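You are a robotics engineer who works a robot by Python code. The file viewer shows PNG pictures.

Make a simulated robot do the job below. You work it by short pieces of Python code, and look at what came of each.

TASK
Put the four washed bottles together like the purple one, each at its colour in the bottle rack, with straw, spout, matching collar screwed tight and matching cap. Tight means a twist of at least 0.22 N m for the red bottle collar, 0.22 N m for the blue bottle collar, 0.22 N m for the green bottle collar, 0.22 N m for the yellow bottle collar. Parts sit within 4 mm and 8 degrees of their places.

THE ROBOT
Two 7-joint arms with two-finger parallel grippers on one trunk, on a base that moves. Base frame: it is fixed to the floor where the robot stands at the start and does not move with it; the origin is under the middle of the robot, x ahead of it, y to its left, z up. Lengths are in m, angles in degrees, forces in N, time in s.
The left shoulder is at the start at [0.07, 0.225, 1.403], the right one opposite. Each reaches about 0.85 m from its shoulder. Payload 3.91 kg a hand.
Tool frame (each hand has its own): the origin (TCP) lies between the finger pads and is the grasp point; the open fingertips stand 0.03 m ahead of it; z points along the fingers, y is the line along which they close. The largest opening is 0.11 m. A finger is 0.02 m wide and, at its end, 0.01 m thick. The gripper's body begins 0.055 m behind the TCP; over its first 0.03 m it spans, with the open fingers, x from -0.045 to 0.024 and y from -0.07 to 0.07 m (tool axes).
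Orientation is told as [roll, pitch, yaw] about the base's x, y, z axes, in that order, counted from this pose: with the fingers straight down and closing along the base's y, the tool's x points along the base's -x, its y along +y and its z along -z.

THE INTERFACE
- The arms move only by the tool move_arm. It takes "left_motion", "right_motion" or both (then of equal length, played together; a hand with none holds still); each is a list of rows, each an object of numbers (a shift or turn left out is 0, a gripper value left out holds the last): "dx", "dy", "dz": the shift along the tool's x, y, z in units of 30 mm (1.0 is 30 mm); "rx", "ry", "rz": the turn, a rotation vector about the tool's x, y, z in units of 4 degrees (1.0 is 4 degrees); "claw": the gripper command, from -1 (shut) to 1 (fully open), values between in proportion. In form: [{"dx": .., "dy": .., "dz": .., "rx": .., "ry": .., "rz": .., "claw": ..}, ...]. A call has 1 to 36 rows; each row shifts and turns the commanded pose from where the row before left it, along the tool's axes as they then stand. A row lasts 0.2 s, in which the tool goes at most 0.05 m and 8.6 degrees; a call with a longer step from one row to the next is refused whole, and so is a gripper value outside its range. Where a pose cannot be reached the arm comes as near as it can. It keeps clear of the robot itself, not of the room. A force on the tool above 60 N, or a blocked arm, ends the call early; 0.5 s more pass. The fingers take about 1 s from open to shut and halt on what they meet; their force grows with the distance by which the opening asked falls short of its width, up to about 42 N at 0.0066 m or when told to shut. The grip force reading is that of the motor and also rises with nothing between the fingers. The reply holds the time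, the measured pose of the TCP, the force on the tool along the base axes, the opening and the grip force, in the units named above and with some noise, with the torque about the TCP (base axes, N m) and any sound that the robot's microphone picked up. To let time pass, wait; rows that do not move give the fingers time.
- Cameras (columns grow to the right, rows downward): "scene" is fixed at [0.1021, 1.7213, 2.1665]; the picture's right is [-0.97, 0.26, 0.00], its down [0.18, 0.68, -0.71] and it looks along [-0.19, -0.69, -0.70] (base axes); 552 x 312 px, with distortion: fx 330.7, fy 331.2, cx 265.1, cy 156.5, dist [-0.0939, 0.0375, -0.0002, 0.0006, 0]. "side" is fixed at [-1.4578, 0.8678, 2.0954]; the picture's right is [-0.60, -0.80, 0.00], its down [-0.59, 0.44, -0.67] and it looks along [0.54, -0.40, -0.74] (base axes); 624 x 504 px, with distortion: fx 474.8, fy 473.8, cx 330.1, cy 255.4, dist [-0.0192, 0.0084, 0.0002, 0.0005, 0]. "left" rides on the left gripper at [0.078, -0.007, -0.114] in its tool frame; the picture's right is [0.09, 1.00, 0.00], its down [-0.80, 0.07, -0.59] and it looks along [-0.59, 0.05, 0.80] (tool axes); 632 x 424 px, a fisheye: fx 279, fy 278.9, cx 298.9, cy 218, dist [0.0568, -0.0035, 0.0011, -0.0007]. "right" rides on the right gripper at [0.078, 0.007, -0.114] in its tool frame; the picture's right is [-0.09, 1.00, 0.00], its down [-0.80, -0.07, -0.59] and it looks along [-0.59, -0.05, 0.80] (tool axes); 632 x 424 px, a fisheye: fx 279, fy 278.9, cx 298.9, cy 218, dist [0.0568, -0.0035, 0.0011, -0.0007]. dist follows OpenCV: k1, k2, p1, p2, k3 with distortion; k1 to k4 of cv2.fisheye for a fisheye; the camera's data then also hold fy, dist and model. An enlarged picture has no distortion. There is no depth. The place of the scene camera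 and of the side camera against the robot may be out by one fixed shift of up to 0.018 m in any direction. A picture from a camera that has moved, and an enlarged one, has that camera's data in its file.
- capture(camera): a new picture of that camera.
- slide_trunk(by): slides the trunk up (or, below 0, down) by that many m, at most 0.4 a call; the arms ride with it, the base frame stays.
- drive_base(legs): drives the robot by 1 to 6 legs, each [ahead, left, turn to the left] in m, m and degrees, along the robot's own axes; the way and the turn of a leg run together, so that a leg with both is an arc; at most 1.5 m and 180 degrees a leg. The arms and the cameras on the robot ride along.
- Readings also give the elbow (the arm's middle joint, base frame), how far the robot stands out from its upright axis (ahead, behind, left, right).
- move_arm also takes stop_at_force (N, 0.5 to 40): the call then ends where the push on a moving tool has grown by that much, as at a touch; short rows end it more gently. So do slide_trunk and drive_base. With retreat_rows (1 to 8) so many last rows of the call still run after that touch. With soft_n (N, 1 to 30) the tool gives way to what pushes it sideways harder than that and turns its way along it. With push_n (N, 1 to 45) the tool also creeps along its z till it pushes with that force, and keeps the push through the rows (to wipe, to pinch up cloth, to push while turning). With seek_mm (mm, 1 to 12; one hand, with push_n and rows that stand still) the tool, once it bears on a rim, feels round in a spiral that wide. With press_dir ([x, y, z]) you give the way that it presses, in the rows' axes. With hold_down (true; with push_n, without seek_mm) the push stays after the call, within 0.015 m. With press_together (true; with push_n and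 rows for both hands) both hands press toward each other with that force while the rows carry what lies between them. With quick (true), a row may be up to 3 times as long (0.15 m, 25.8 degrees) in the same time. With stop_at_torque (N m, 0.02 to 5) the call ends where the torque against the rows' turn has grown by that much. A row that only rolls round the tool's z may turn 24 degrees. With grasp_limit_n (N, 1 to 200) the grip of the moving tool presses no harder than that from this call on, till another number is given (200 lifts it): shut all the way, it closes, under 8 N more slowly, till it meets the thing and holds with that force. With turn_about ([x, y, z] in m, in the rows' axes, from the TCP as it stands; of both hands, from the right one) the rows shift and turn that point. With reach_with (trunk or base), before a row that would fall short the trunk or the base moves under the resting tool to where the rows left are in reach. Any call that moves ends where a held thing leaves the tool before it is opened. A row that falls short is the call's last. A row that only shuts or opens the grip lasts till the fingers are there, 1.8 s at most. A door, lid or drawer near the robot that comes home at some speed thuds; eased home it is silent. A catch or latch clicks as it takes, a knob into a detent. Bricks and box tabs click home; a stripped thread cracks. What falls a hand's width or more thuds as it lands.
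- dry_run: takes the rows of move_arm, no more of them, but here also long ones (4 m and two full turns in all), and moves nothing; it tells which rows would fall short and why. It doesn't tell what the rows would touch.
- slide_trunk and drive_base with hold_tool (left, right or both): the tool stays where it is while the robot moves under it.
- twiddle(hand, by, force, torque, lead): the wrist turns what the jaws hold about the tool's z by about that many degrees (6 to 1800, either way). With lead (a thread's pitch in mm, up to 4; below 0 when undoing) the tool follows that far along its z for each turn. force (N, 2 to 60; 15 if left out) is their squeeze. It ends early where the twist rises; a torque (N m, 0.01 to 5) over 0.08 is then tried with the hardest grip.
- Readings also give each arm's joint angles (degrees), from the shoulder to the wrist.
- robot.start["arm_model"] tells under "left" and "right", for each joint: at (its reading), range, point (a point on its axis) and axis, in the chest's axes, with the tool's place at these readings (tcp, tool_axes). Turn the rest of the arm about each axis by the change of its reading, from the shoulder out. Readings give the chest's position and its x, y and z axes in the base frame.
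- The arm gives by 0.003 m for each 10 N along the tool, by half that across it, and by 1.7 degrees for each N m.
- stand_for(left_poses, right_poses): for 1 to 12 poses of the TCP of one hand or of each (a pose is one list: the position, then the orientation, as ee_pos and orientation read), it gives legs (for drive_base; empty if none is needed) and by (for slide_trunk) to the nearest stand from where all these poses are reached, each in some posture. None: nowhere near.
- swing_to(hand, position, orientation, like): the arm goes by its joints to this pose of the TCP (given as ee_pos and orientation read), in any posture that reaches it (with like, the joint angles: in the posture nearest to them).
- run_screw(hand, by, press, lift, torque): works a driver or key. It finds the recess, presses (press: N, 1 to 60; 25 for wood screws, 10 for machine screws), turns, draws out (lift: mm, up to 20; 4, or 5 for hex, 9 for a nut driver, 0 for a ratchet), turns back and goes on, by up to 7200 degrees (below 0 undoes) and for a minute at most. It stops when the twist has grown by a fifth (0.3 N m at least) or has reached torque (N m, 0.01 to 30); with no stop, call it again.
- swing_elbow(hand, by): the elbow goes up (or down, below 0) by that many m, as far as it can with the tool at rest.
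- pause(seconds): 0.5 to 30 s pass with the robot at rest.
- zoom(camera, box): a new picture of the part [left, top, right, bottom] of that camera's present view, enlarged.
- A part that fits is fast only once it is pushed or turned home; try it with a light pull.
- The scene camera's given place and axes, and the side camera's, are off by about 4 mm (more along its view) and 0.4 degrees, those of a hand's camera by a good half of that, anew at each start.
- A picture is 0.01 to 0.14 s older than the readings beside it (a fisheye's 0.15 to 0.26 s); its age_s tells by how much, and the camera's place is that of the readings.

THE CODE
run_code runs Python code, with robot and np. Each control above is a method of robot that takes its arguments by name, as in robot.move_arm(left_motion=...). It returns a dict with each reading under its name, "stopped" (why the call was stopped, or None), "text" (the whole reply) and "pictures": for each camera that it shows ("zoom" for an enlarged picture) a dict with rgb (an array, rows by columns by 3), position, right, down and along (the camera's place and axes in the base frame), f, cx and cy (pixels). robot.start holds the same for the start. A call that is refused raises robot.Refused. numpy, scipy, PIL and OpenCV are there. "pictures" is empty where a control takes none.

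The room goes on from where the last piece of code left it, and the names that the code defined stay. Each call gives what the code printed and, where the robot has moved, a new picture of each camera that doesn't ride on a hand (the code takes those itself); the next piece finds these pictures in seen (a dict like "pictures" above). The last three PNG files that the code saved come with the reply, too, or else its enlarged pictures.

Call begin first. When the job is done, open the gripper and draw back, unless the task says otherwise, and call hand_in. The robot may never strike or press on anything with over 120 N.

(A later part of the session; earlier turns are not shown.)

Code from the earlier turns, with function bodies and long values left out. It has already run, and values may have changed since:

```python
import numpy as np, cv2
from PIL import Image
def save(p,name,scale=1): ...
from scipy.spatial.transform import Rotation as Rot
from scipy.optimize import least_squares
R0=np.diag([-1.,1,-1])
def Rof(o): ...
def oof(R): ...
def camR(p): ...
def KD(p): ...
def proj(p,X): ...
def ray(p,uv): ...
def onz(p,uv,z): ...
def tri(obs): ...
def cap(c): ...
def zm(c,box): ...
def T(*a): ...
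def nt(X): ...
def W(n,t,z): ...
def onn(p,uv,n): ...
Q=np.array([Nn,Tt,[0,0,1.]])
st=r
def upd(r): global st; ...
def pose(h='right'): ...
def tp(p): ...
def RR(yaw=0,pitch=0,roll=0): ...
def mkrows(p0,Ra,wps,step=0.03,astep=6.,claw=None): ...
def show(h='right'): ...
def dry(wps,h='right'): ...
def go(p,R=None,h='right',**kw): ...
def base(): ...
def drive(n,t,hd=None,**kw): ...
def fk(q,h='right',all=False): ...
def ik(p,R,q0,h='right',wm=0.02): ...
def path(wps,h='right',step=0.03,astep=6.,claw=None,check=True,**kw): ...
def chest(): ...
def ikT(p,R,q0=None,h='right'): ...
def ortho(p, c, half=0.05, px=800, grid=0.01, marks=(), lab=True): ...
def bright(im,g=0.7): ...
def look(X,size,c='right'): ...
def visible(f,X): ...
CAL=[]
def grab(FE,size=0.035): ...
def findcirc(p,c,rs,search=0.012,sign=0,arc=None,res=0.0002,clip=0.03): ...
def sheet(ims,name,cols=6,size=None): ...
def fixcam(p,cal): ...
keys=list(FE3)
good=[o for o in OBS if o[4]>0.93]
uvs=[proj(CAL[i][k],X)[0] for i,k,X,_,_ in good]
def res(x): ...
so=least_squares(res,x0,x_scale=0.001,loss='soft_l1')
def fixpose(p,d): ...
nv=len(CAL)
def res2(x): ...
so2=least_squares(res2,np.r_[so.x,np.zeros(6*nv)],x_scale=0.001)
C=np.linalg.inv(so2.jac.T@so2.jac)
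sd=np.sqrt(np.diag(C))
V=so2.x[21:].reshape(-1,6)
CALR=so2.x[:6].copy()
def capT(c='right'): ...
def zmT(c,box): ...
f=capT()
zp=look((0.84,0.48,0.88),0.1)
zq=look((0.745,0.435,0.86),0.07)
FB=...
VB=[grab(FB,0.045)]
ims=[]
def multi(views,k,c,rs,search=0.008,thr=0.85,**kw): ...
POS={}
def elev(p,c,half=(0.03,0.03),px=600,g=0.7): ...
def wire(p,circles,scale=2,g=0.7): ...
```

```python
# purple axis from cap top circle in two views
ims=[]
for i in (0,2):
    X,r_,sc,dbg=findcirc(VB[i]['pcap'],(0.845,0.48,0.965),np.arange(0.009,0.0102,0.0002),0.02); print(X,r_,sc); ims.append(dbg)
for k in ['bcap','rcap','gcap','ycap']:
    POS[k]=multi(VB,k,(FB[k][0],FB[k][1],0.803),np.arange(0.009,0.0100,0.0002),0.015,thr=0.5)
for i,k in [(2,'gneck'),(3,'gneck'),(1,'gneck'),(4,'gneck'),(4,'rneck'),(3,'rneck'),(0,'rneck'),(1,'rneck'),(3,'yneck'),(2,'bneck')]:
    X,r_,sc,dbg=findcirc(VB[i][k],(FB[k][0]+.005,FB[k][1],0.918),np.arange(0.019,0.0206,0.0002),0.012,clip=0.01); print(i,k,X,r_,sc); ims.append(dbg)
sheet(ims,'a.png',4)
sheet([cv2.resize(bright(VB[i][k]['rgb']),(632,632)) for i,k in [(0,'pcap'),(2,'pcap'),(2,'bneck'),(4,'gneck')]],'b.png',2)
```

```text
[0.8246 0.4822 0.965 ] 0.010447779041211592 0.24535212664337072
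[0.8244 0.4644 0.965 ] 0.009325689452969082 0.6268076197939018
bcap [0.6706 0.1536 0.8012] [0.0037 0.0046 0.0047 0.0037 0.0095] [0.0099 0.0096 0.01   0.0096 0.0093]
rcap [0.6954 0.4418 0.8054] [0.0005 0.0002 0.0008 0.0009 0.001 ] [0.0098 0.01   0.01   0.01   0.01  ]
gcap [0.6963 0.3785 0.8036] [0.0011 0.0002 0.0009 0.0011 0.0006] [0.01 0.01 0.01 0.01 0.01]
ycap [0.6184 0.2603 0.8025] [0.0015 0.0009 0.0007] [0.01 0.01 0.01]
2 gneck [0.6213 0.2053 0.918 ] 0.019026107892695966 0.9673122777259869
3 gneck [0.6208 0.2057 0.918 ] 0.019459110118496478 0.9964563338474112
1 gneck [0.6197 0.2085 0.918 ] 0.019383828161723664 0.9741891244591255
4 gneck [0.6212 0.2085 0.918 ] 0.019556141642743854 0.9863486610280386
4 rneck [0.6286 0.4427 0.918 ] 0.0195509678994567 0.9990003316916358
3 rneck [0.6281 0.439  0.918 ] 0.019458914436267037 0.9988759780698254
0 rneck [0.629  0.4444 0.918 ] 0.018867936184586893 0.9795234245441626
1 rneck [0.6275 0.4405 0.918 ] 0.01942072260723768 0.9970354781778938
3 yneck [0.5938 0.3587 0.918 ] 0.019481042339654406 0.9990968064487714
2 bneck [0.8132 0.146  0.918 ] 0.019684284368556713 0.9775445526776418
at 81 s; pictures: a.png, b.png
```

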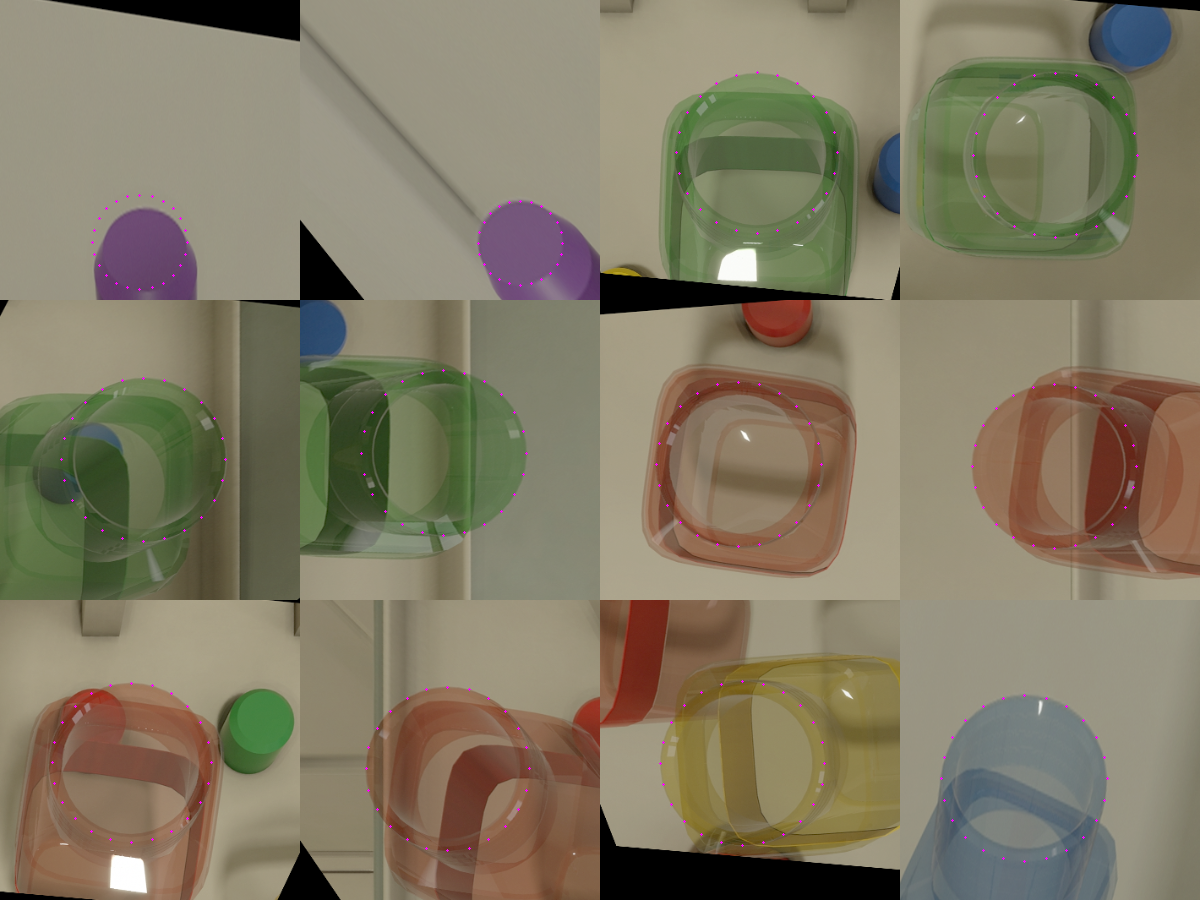

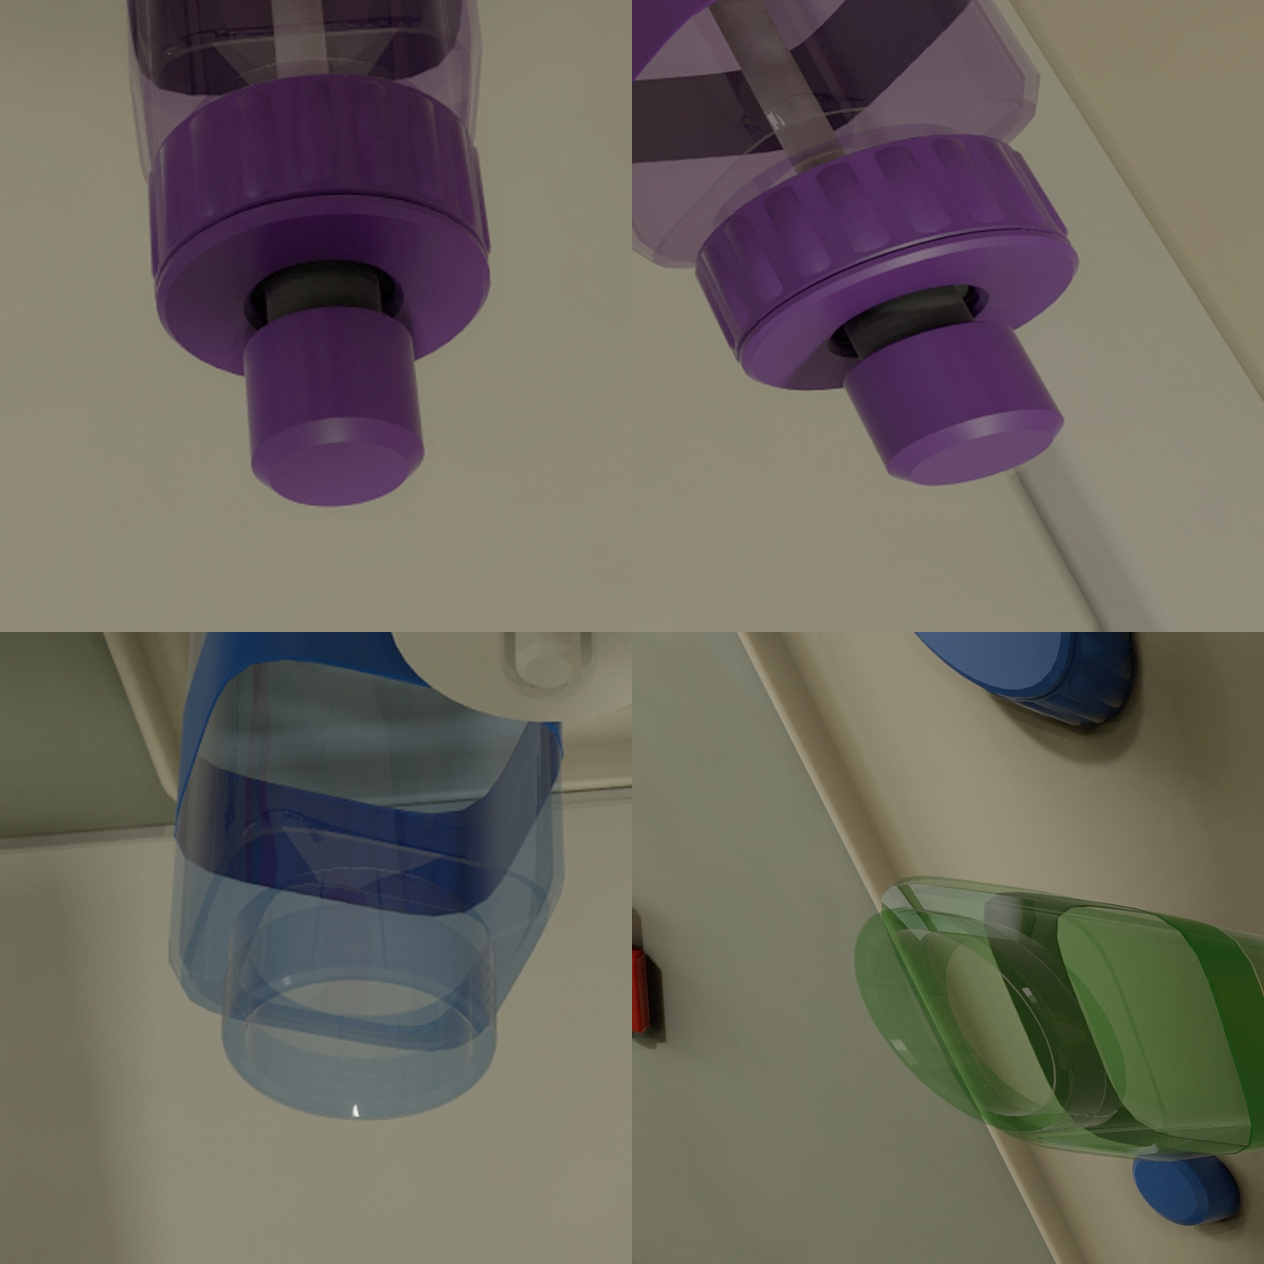

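```python
for k in ['gneck','rneck']:
    POS[k]=multi(VB,k,(FB[k][0]+.004,FB[k][1],0.915),np.arange(0.0192,0.0202,0.0002),0.008,clip=0.01)
X,e=tri([(VB[0]['pcap'],(335,474)),(VB[2]['pcap'],(982-632,456))]);print('pcap top',X,e); POS['pcap']=X
sheet([elev(VB[0]['pcap'],X-[0,0,0.025],(0.04,0.035)),elev(VB[2]['pcap'],X-[0,0,0.025],(0.04,0.035))],'a.png',2)
sheet([elev(zp,(X[0],X[1],0.87),(0.1,0.045),500),elev(VB[0]['rcap'],POS['rcap']-[0,0,0.01],(0.03,0.03),500),elev(VB[0]['ycol'],POS['ycol']-[0,0,0.01],(0.04,0.04),500)],'b.png',3)
save(VB[1]['full'],'c.png',2)
```

```text
gneck [0.6215 0.2055 0.9152] [0.0004 0.001  0.0007 0.0004] [0.019  0.0193 0.0197 0.0198]
rneck [0.6294 0.4432 0.9135] [0.0016 0.0004 0.0011 0.0005] [0.0191 0.0197 0.0197 0.0198]
pcap top [0.8424 0.4814 0.9552] [0.0004 0.0004]
at 81 s; pictures: a.png, b.png, c.png
```

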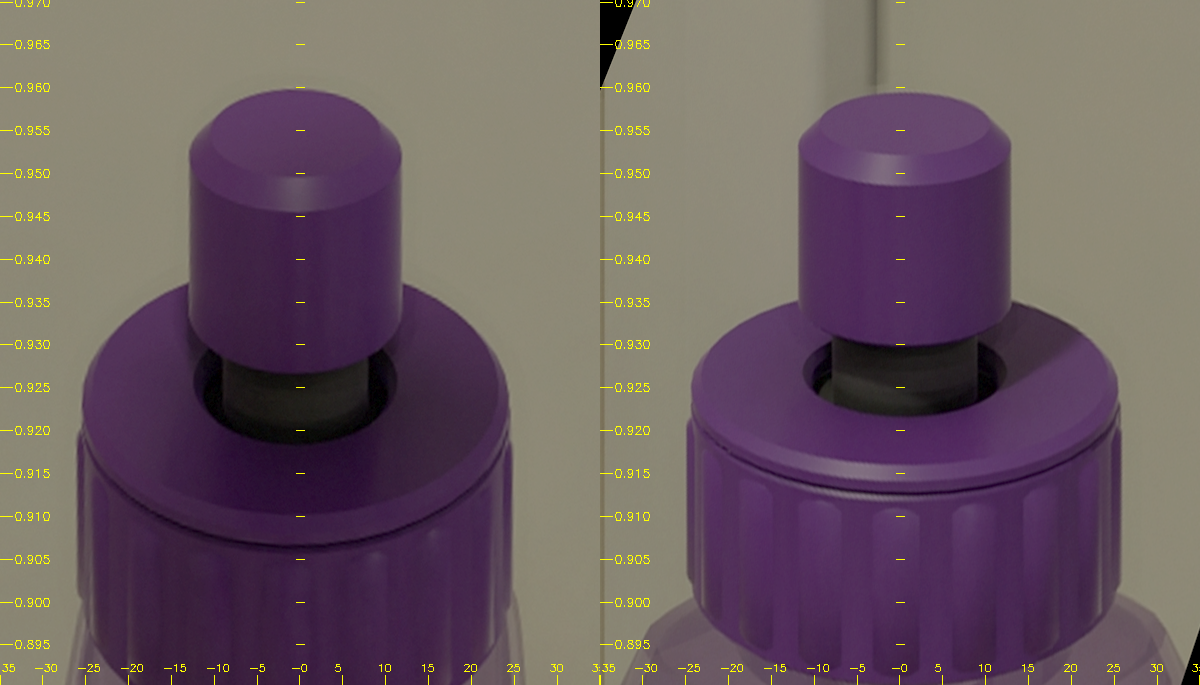

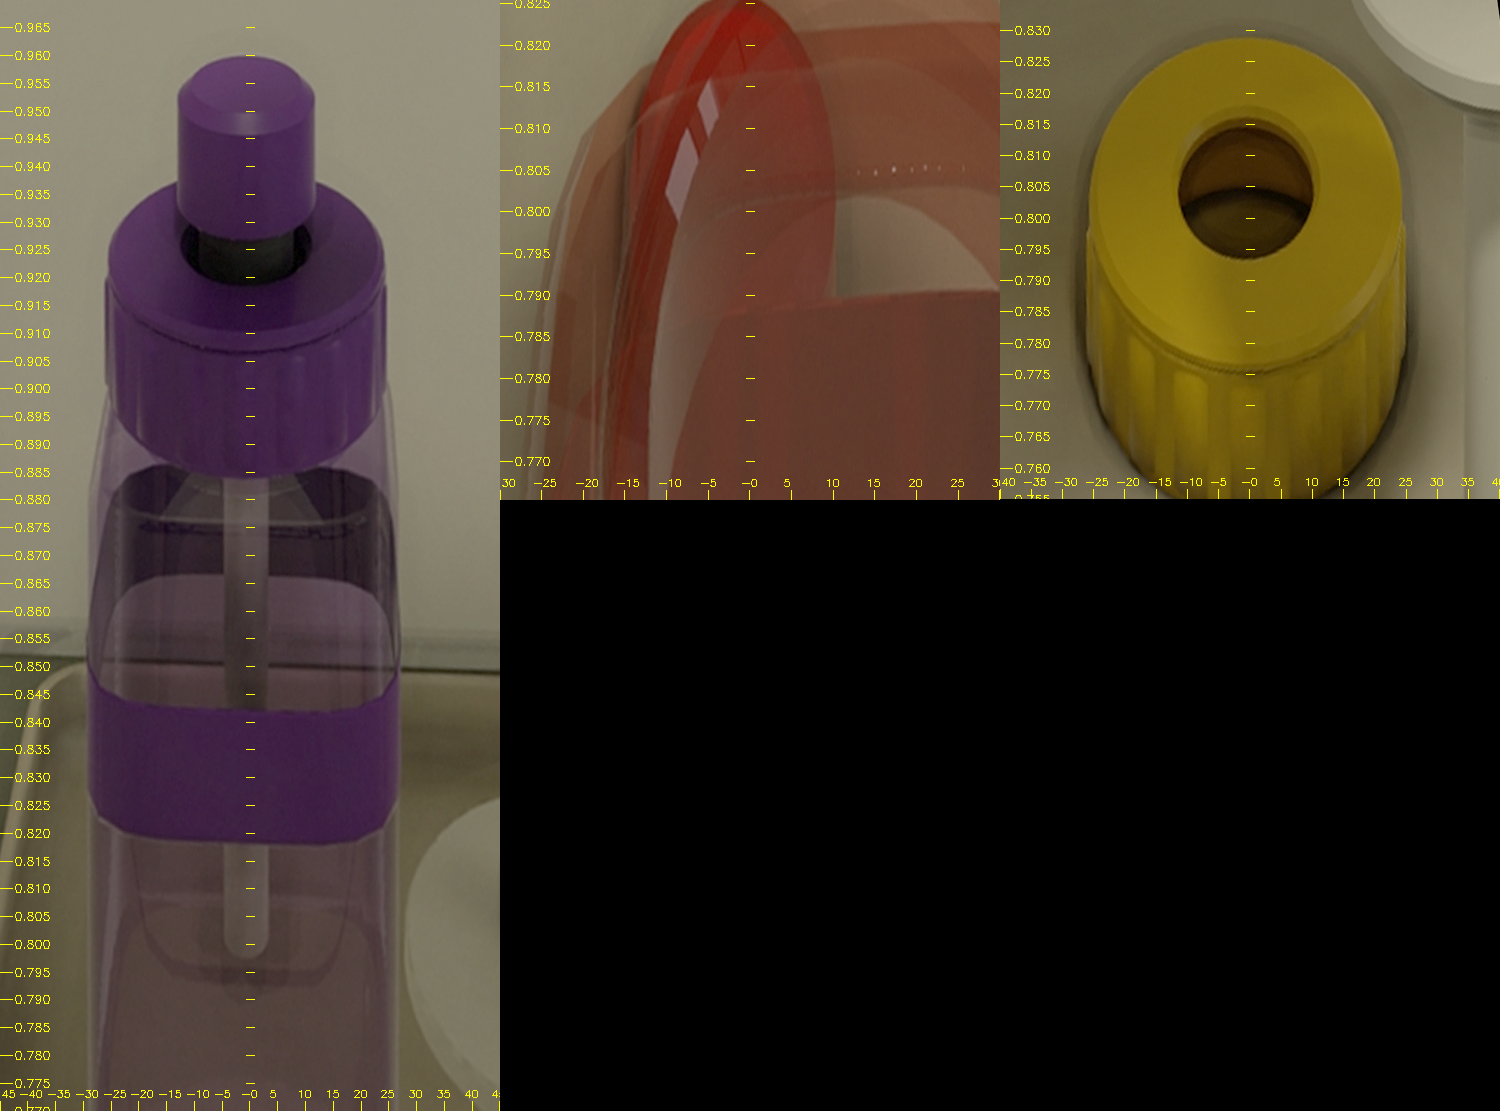

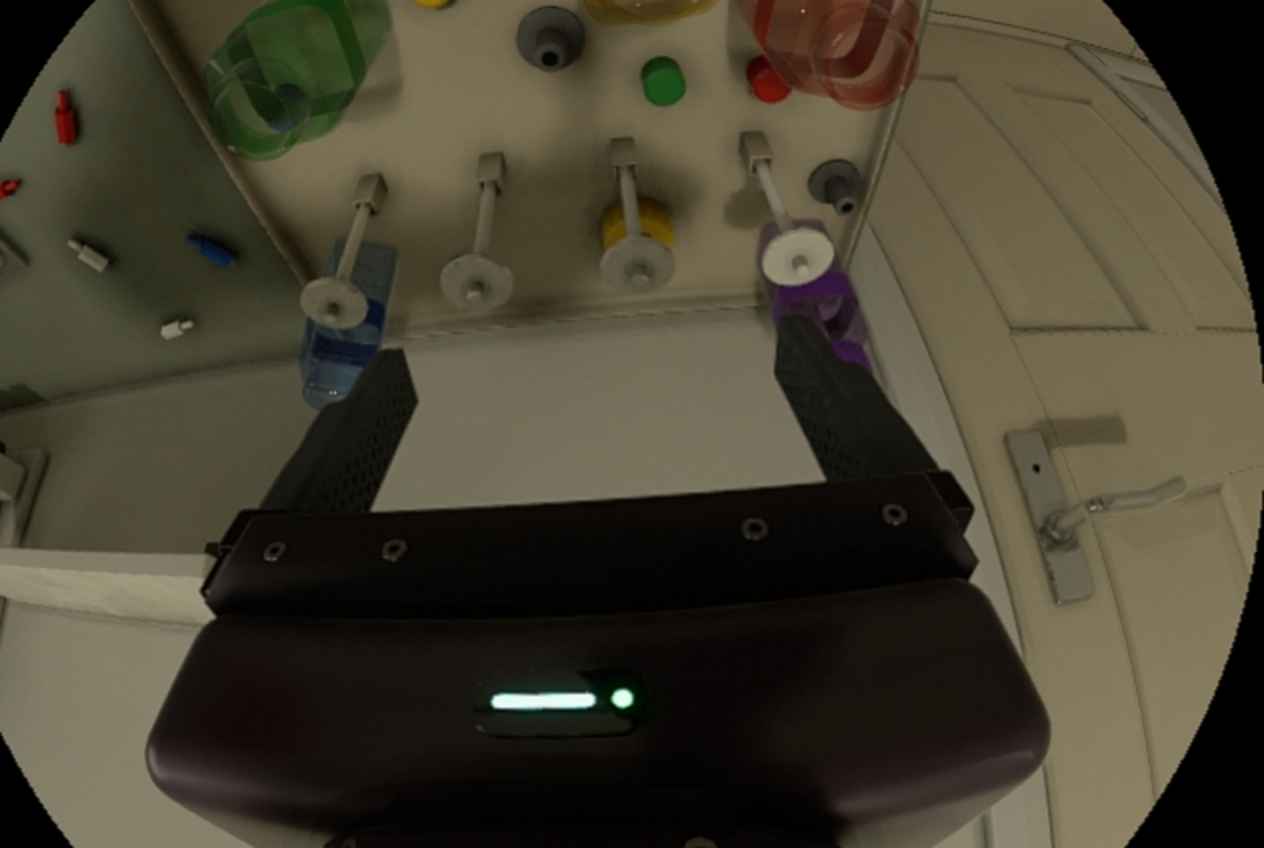

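```python
go((0.60,0.31,1.05),RR(0))
drive(0.07,0.05)
upd(robot.pause(seconds=0.6)); VR0=capT(); save(VR0,'a.png',2); show()
drive(0.07,-0.15)
upd(robot.pause(seconds=0.6)); VR1=capT(); save(VR1,'b.png',2); show()
print(st['text'])
```

```text
base [ 0.0708  0.0542 29.7   ]
right p [ 0.5961 -0.1089  1.0501] rpy [ 0.2 -0.2  0.1] F [ 0.3586 -0.769  -0.2   ] w 0.1102 gf 0.1 q [81.7, 80.6, -105.7, 106.6, -67.0, -8.0, 144.0]
base [ 0.0667 -0.152  29.5   ]
right p [ 0.5943 -0.3133  1.0506] rpy [ 0.2 -0.2  0.1] F [-0.3334 -0.6236 -0.1   ] w 0.1102 gf 0.0 q [81.7, 80.6, -105.7, 106.7, -67.0, -8.0, 144.0]
time_s: 89.8
left_ee_pos: [0.0686, 0.4924, 1.1337]
left_orientation: [-0.1, 0.0, 49.6]
left_wrist_force: [0.2, 0.1, 0.5]
left_mean force: [-0.21, -0.06, 0.08]
left_torque: [0.0, -0.03, 0.0]
left_grip_width: 0.1098
left_gripper_force: 0.1
left_joint angles: [-42.4, 118.6, 17.1, 101.2, -57.7, 15.0, 120.3]
left_elbow: [-0.1322, 0.3384, 1.5389]
right_ee_pos: [0.6656, -0.0912, 1.0506]
right_orientation: [0.2, -0.2, 20.1]
right_wrist_force: [-0.1, -0.7, -0.1]
right_mean force: [-0.4, -0.24, 0.04]
right_torque: [0.0, 0.0, 0.03]
right_grip_width: 0.1102
right_gripper_force: 0.0
right_joint angles: [81.7, 80.6, -105.7, 106.7, -67.0, -8.0, 144.0]
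right_elbow: [0.5975, -0.3502, 1.4274]
trunk travel left (down, up): [-0.937, 0.003]
robot x, y, heading: [0.1148, -0.1199, 49.5]
stands out: [0.487, 0.265, 0.561, 0.584]
chest position: [0.1172, -0.1151, 1.4422]
chest axes: [[0.6481, 0.7615, -0.0029], [-0.7615, 0.6481, 0.0003], [0.0021, 0.002, 1.0]]
at 90 s; pictures: scene, side, a.png, b.png
```

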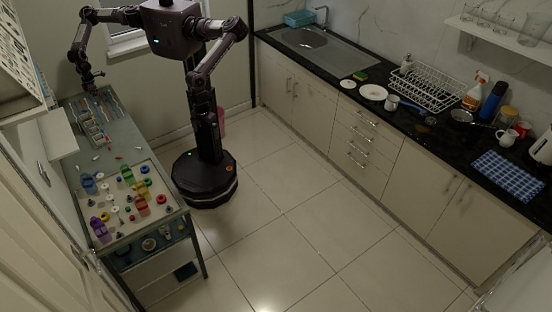

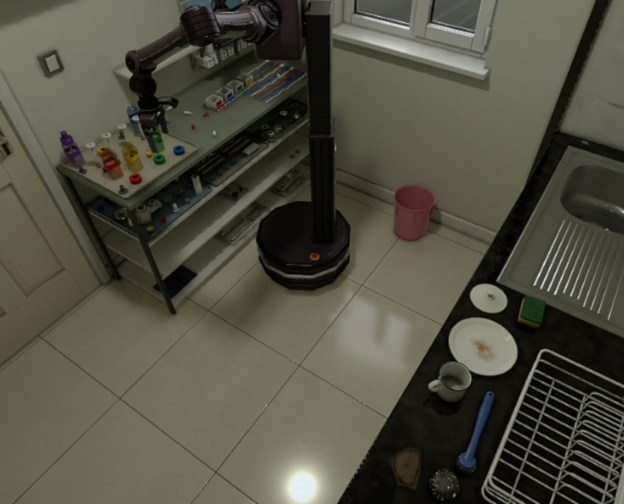

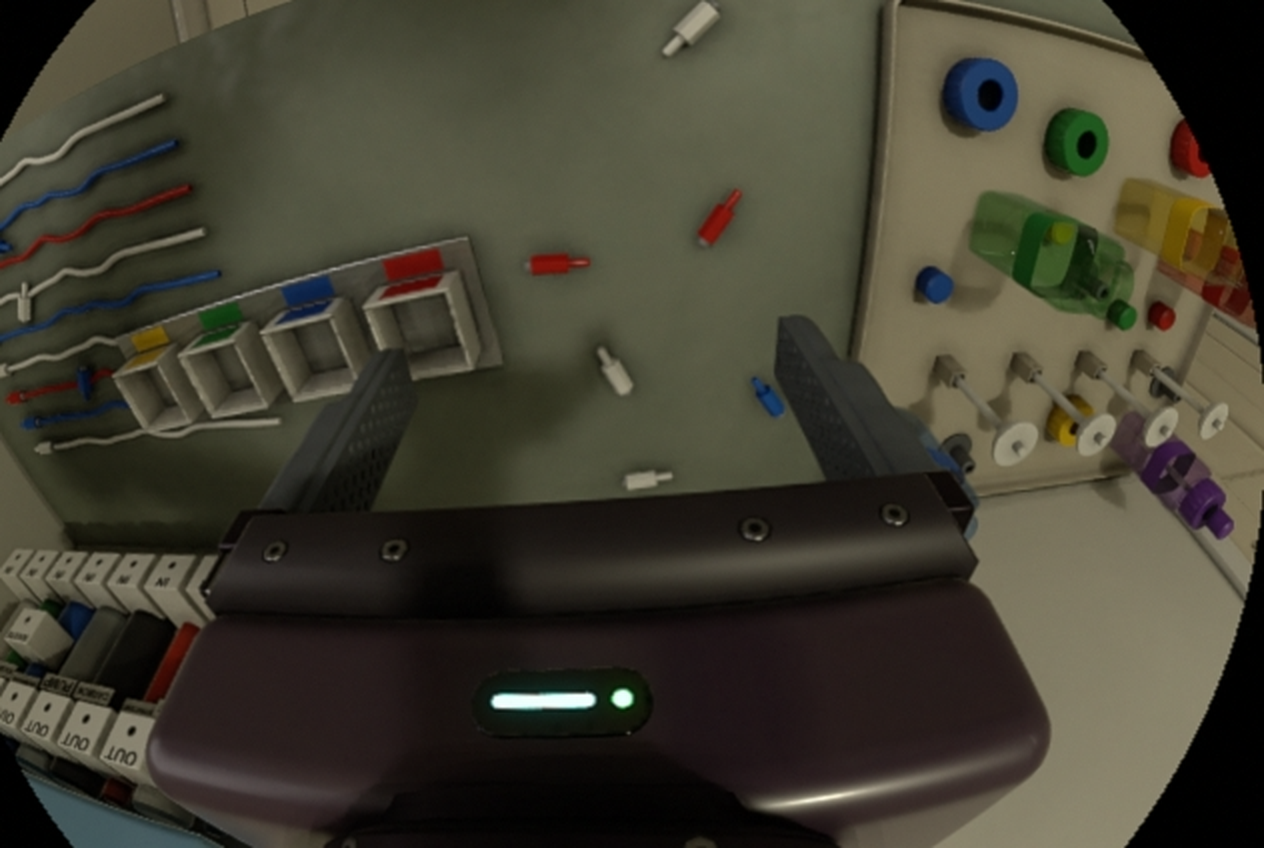

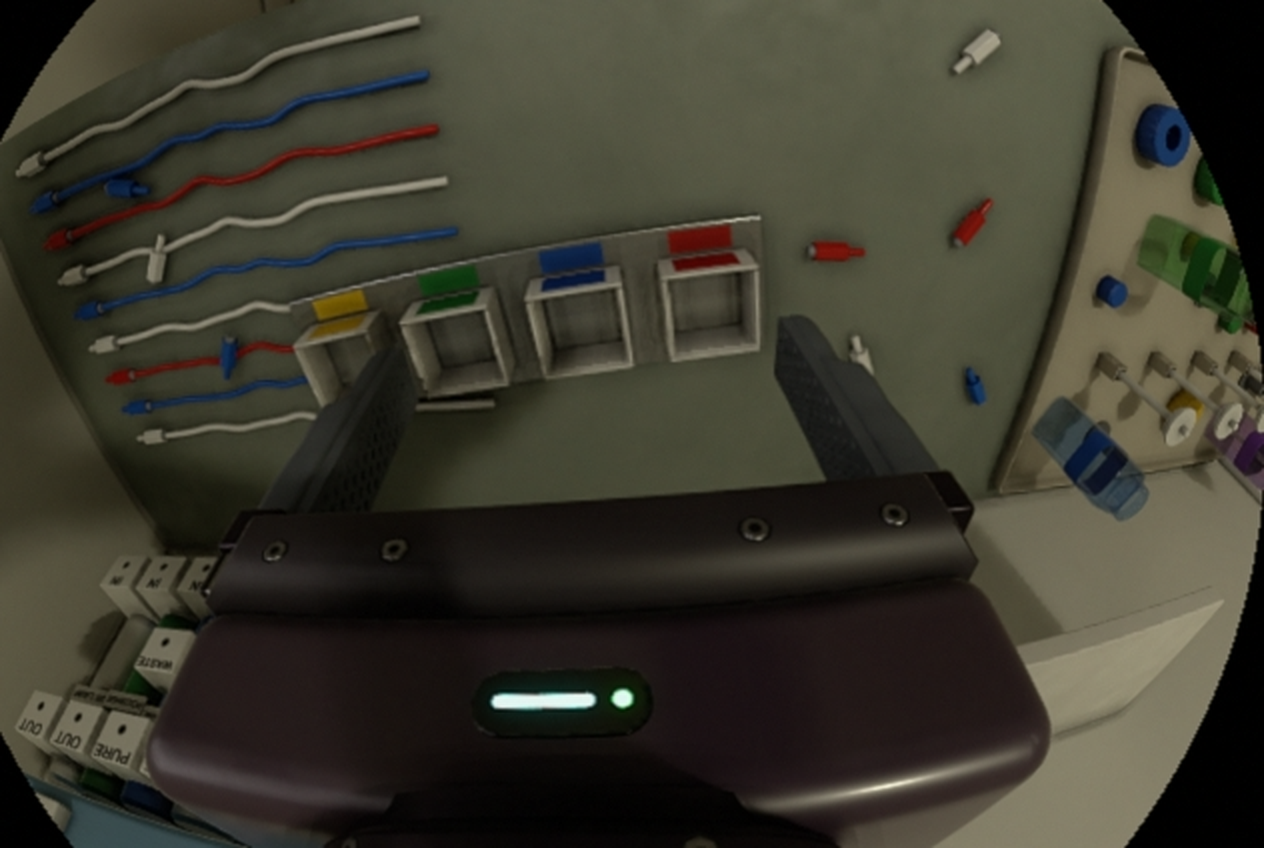

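```python
print('shelf corner',tri([(VR1,np.array((1223,601))/2),(VB[0]['full'],np.array((65,546))/2)]))
print('shelf wall corner',tri([(VR1,np.array((1122,706))/2),(VB[0]['full'],np.array((200,603))/2)]))
print('check bcol',tri([(VR1,np.array((1177,134))/2),(VR0,np.array((990,94))/2),(VB[3]['full'],proj(VB[3]['full'],(0.5242,0.1641,0.8055))[0])]))
print(onz(VR1,np.array([[708,312],[578,332],[455,352],[340,372]])/2,0.825))
FP={'r':(0.675,-0.245,0.82),'b':(0.675,-0.33,0.82),'g':(0.675,-0.415,0.82),'y':(0.675,-0.50,0.82)}
VP=[]
for p,R in [((0.66,-0.27,0.98),RR(0)),((0.67,-0.46,0.98),RR(0)),((0.60,-0.37,0.98),RR(0))]:
    go(p,R); VP.append(grab(FP,0.055)); print(list(VP[-1]))
go((0.62,-0.37,1.10),RR(0,-45)); upd(robot.pause(seconds=0.6)); VW0=capT(); show()
ims=[bright(ortho(v[k],FP[k],0.05,350)) for v in VP for k in FP]
sheet(ims,'a.png',4); save(VW0,'b.png',2); save(VP[1]['full'],'c.png',2)
```

```text
shelf corner (array([0.783 , 0.1083, 1.0395]), array([0.0066, 0.0066]))
shelf wall corner (array([0.9283, 0.1074, 1.0387]), array([0.0063, 0.0063]))
check bcol (array([0.5227, 0.1639, 0.8058]), array([0.0025, 0.0014, 0.0016]))
[[ 0.6701 -0.2432  0.825 ]
 [ 0.6777 -0.3304  0.825 ]
 [ 0.6838 -0.4169  0.825 ]
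 [ 0.6891 -0.5084  0.825 ]]
['full', 'r', 'b', 'g', 'y']
['full', 'r', 'b', 'g', 'y']
['full', 'r', 'b', 'g', 'y']
right p [ 0.6188 -0.37    1.0999] rpy [ -0.2 -45.4   0.1] F [-0.171  -0.4698  0.8   ] w 0.1102 gf 0.1 q [67.8, 108.2, -111.9, 129.5, -3.7, -43.7, 106.0]
at 100 s; pictures: scene, side, a.png, b.png, c.png
```

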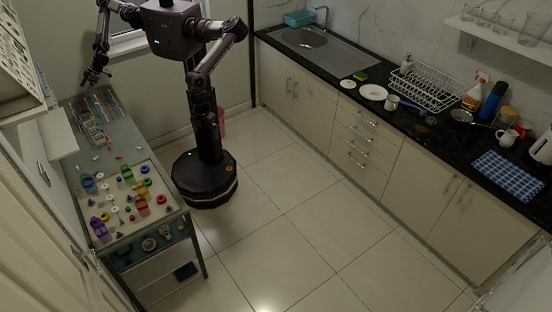

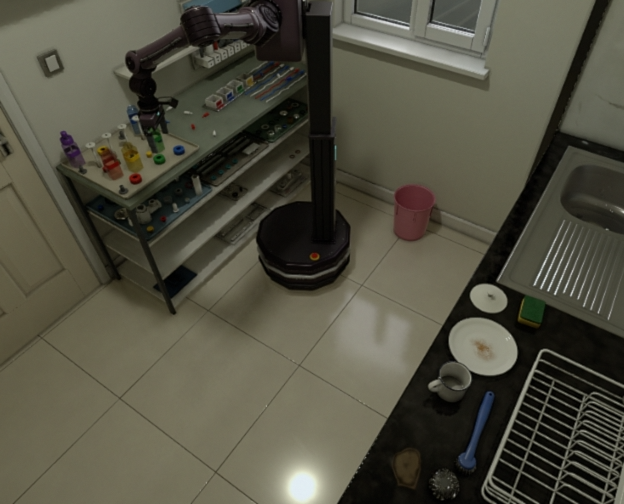

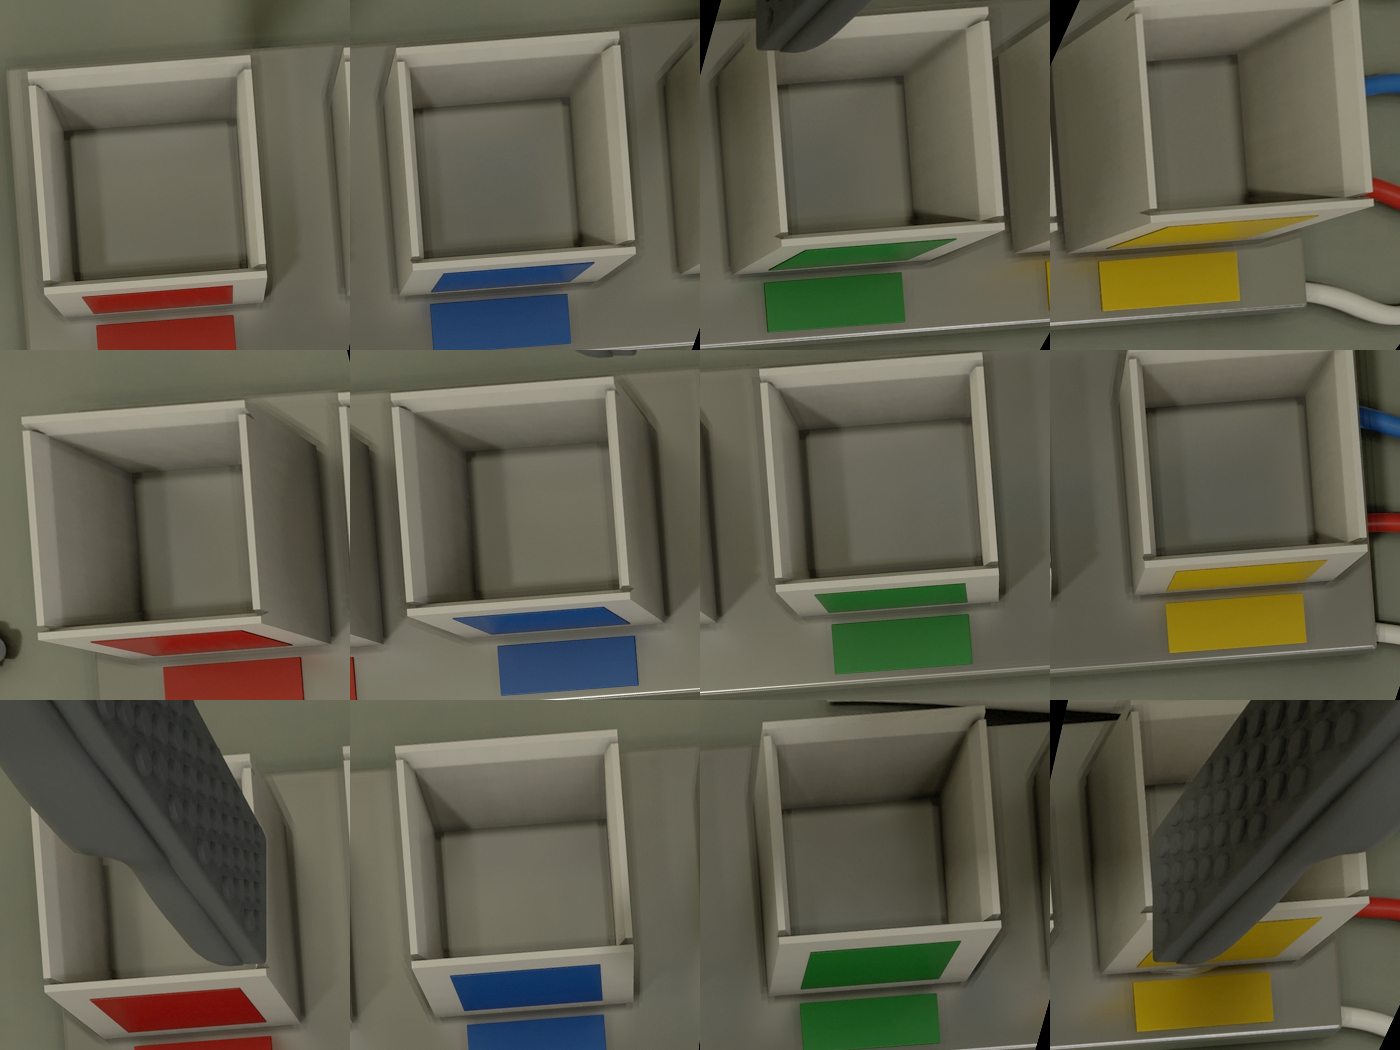

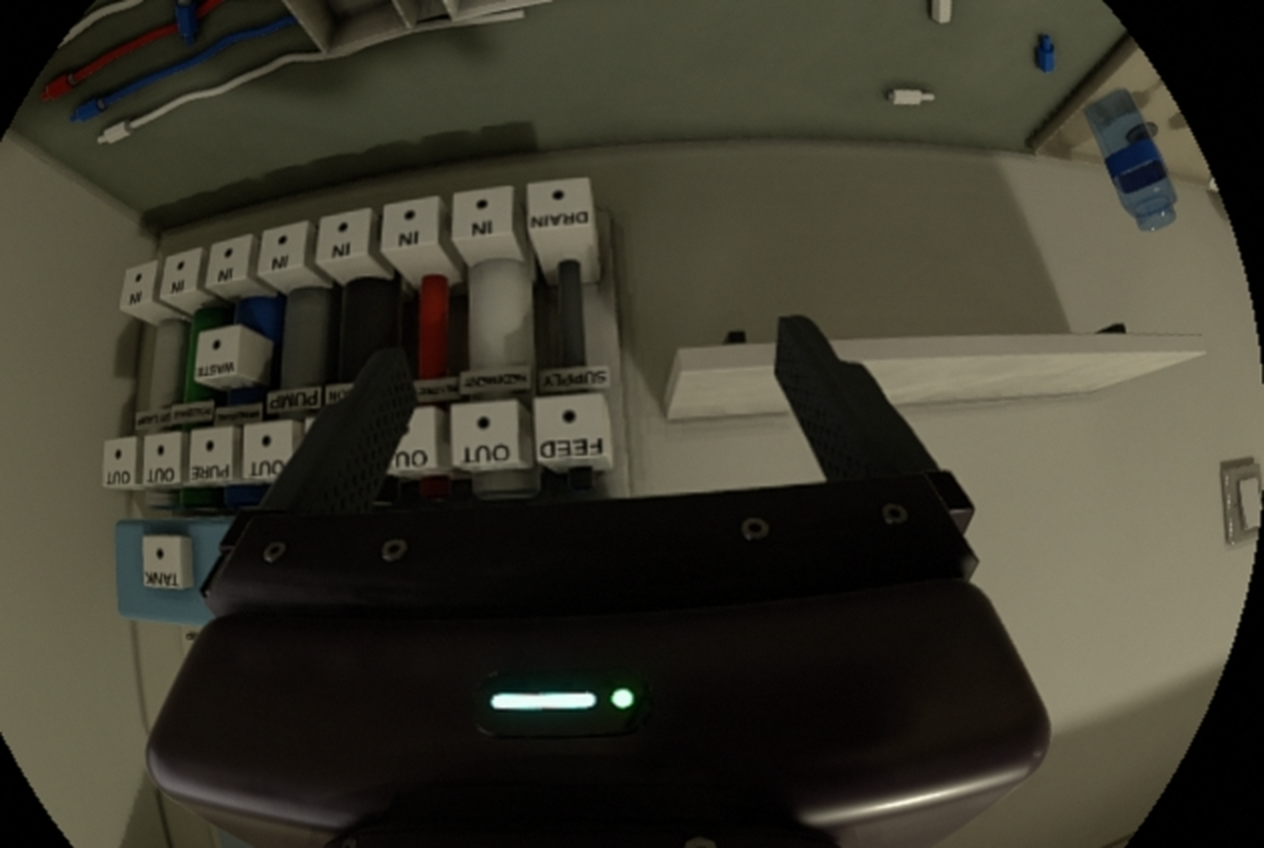

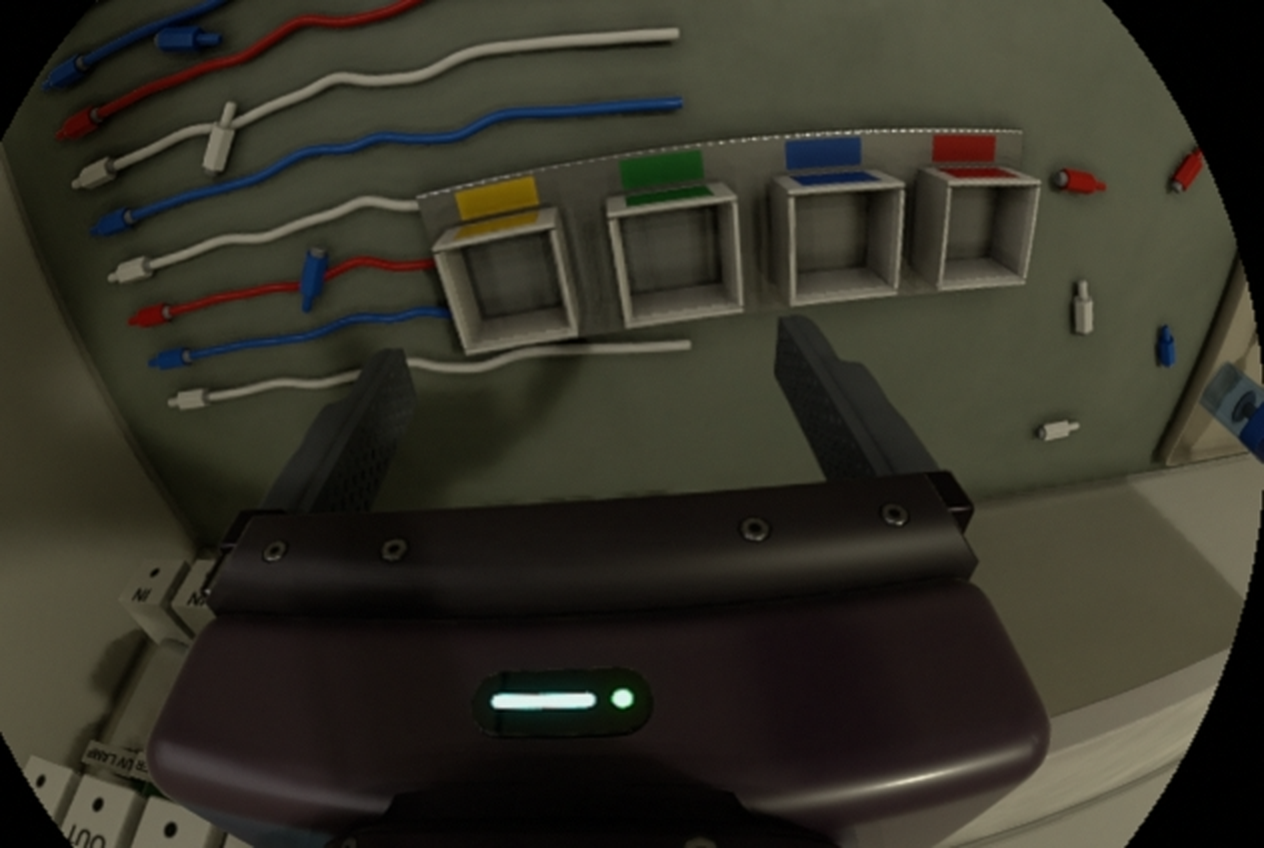

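```python
def o2w(c,half,px,uv): 
    s=2*half/px; return np.array([c[0]+half-(uv[1]+.5)*s,c[1]+half-(uv[0]+.5)*s,c[2]])
CR={'r':{0:[(28,72),(250,55),(45,288),(267,271)],1:[(22,67),(245,51),(38,283),(262,266)]},
'b':{0:[(47,48),(268,32),(62,264),(285,247)],1:[(42,43),(264,27),(57,259),(280,243)],2:[(46,46),(268,30),(61,262),(284,245)]},
'g':{0:[(64,23),(287,7),(80,238),(303,222)],1:[(59,19),(282,3),(76,235),(298,219)],2:[(62,22),(285,6),(78,238),(301,222)]}}
PK={}
for k,d in CR.items():
    Xs=np.array([tri([(VP[i][k],proj(VP[i][k],o2w(FP[k],0.05,350,d[i][j]))[0]) for i in d])[0] for j in range(4)])
    PK[k]=Xs.mean(0); e=Xs[1]-Xs[0]+Xs[3]-Xs[2]; print(k,Xs.mean(0),np.linalg.norm(e)/2,np.linalg.norm(Xs[0]-Xs[2]),np.degrees(np.arctan2(e[0],-e[1])))
print(PK['b']-PK['r'],PK['g']-PK['b'])
print('shelf corner',tri([(VW0,np.array((1203,351))/2),(VB[0]['full'],np.array((65,546))/2)]),tri([(VW0,np.array((1203,351))/2),(VR1,np.array((1223,601))/2)]))
print('shelf corner2',onn(VW0,np.array((678,348))/2,0.78),onn(VW0,np.array((683,375))/2,0.78))
print('panel',tri([(VW0,np.array((139,277))/2),(VP[1]['full'],np.array((154,572))/2),(VR1,np.array((125,566))/2)]),tri([(VW0,np.array((120,455))/2),(VP[1]['full'],np.array((41,781))/2),(VR1,np.array((41,707))/2)]))
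print('wall',onz(VW0,np.array([(600,148),(900,143)])/2,0.78))
go((0.62,-0.37,1.05),RR(0))
# floor of pocket
ims=[bright(ortho(VP[i]['b'],(0.68,-0.33,0.785),0.04,600)) for i in (0,1)]
sheet(ims,'a.png',2)
```

```text
r [ 0.6759 -0.2375  0.8221] 0.0631639858088649 0.06159391105991163 4.413611131148277
b [ 0.6827 -0.3271  0.8215] 0.06334589689616826 0.061535577933762985 4.211166664827852
g [ 0.6896 -0.4166  0.8215] 0.06341452427932118 0.06126565347246406 4.021997579876651
[ 0.0068 -0.0897 -0.0006] [ 0.0069 -0.0895  0.    ]
shelf corner (array([0.7826, 0.1079, 1.0402]), array([0.0071, 0.0071])) (array([0.7786, 0.0983, 1.0486]), array([0.0001, 0.0001]))
shelf corner2 [ 0.9429 -0.31    0.9857] [ 0.9422 -0.3081  1.0101]
panel (array([ 0.8052, -0.756 ,  0.9141]), array([0.001 , 0.0012, 0.0014])) (array([ 0.8081, -0.7584,  1.0634]), array([0.0008, 0.0015, 0.0013]))
wall [[ 0.9326 -0.3632  0.78  ]
 [ 0.9296 -0.0558  0.78  ]]
at 102 s; pictures: scene, side, a.png
```

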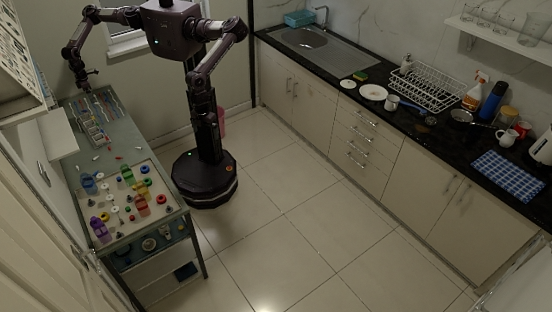

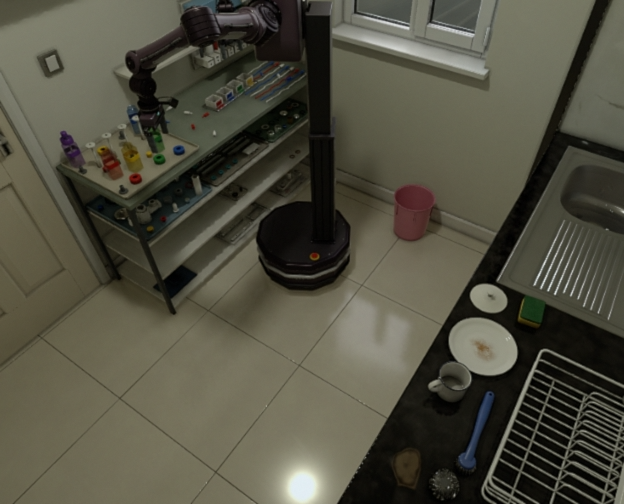

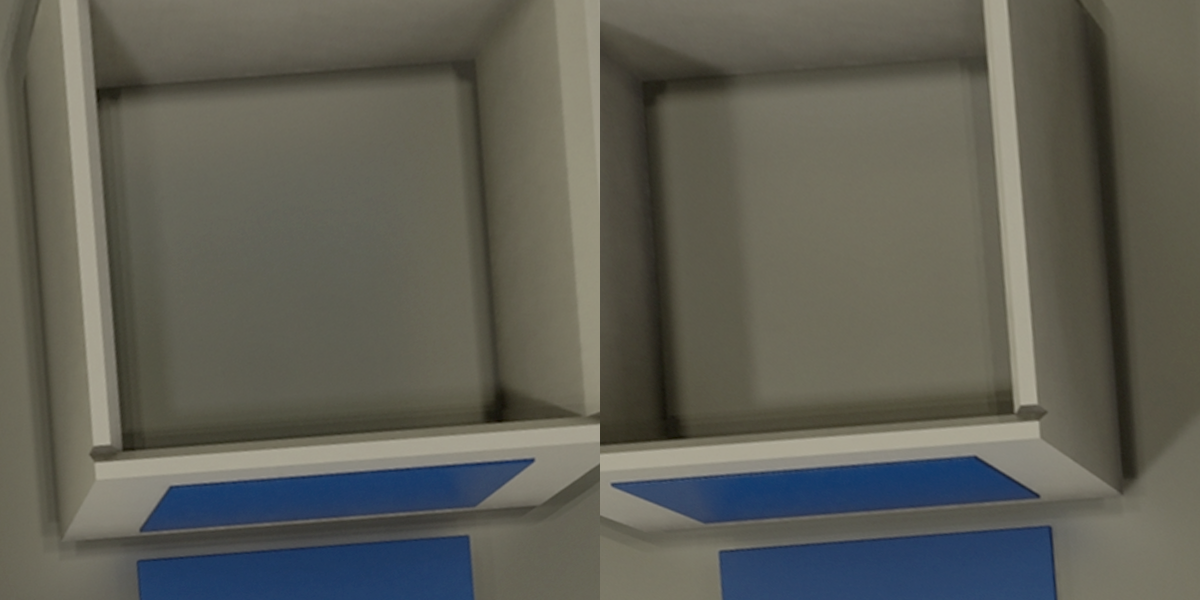

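```python
PK['y']=PK['g']+(PK['g']-PK['r'])/2; RY=4.3
# constant camera-in-tool pose
allv=[v['full'] for v in CAL]
CP=np.mean([v['hR'].T@(v['position']-v['hp']) for v in allv],0)
CRm=Rot.from_matrix(np.array([v['hR'].T@camR(v).T for v in allv])).mean().as_matrix()
CPc=CP+CALR[:3]; CRc=Rot.from_rotvec(CALR[3:]).as_matrix()@CRm
print(CP,CPc)
def intool(p):
    """picture in the hand frame: origin TCP, axes = table axes when the tool points down at yaw 0"""
    q=dict(p); q['position']=R0@CPc; A=R0@CRc
    q['right'],q['down'],q['along']=A[:,0],A[:,1],A[:,2]; return q
def H2W(X): p,R=pose(); return p+R@R0@np.array(X)
def W2H(X): p,R=pose(); return R0@R.T@(np.array(X)-p)
def settle(s=0.5): return upd(robot.pause(seconds=s))
def clawv(w): return float(np.clip(2*w/0.11-1,-1,1))
def grip(w,n=3,**kw):
    r=upd(robot.move_arm(right_motion=[{'claw':clawv(w)}]+[{'dx':0.0}]*n,**kw)); return r
def rel(d,step=0.02,extra=0,**kw):
    p,R=pose(); rows=mkrows(p,R,[(p+np.array(d,float),R)],step)+[{'dx':0.0}]*extra
    return upd(robot.move_arm(right_motion=rows,**kw))
def meanF(s=0.6):
    r=settle(s); return Q@np.array(r['right_mean force'])
def trunk(z):
    r=upd(robot.slide_trunk(by=float(z-st['chest position'][2]))); return r
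go((0.60,-0.31,1.09),RR(0))
trunk(1.39)
drive(0.07,0.47)
VT={}
for k,X in [('y',(0.594,0.361)),('r',(0.6294,0.4432)),('g',(0.6215,0.2055))]:
    go((X[0]+0.05,X[1]-0.007,1.02),RR(0)); settle(); VT[k]=(look((X[0],X[1],0.88),0.05),X)
ims=[]
for k,(p,X) in VT.items():
    Xn,r_,sc,dbg=findcirc(p,(X[0],X[1],0.9145),np.arange(0.019,0.0202,0.0002),0.008,clip=0.01); print(k,Xn,r_,sc); POS[k+'neck']=Xn
    ims.append(bright(ortho(p,(Xn[0],Xn[1],0.875),0.04,600)))
sheet(ims,'a.png',3)
```

```text
[ 0.0776  0.0068 -0.1135] [ 0.078   0.009  -0.1141]
base [ 0.0688  0.4729 29.4   ]
y [0.5944 0.3608 0.9145] 0.019806368070046376 0.9997546138147944
r [0.6288 0.4429 0.9145] 0.01973373053036315 0.9998892790629582
g [0.6208 0.2057 0.9145] 0.020038805118995508 0.9997529353840522
at 115 s; pictures: scene, side, a.png
```

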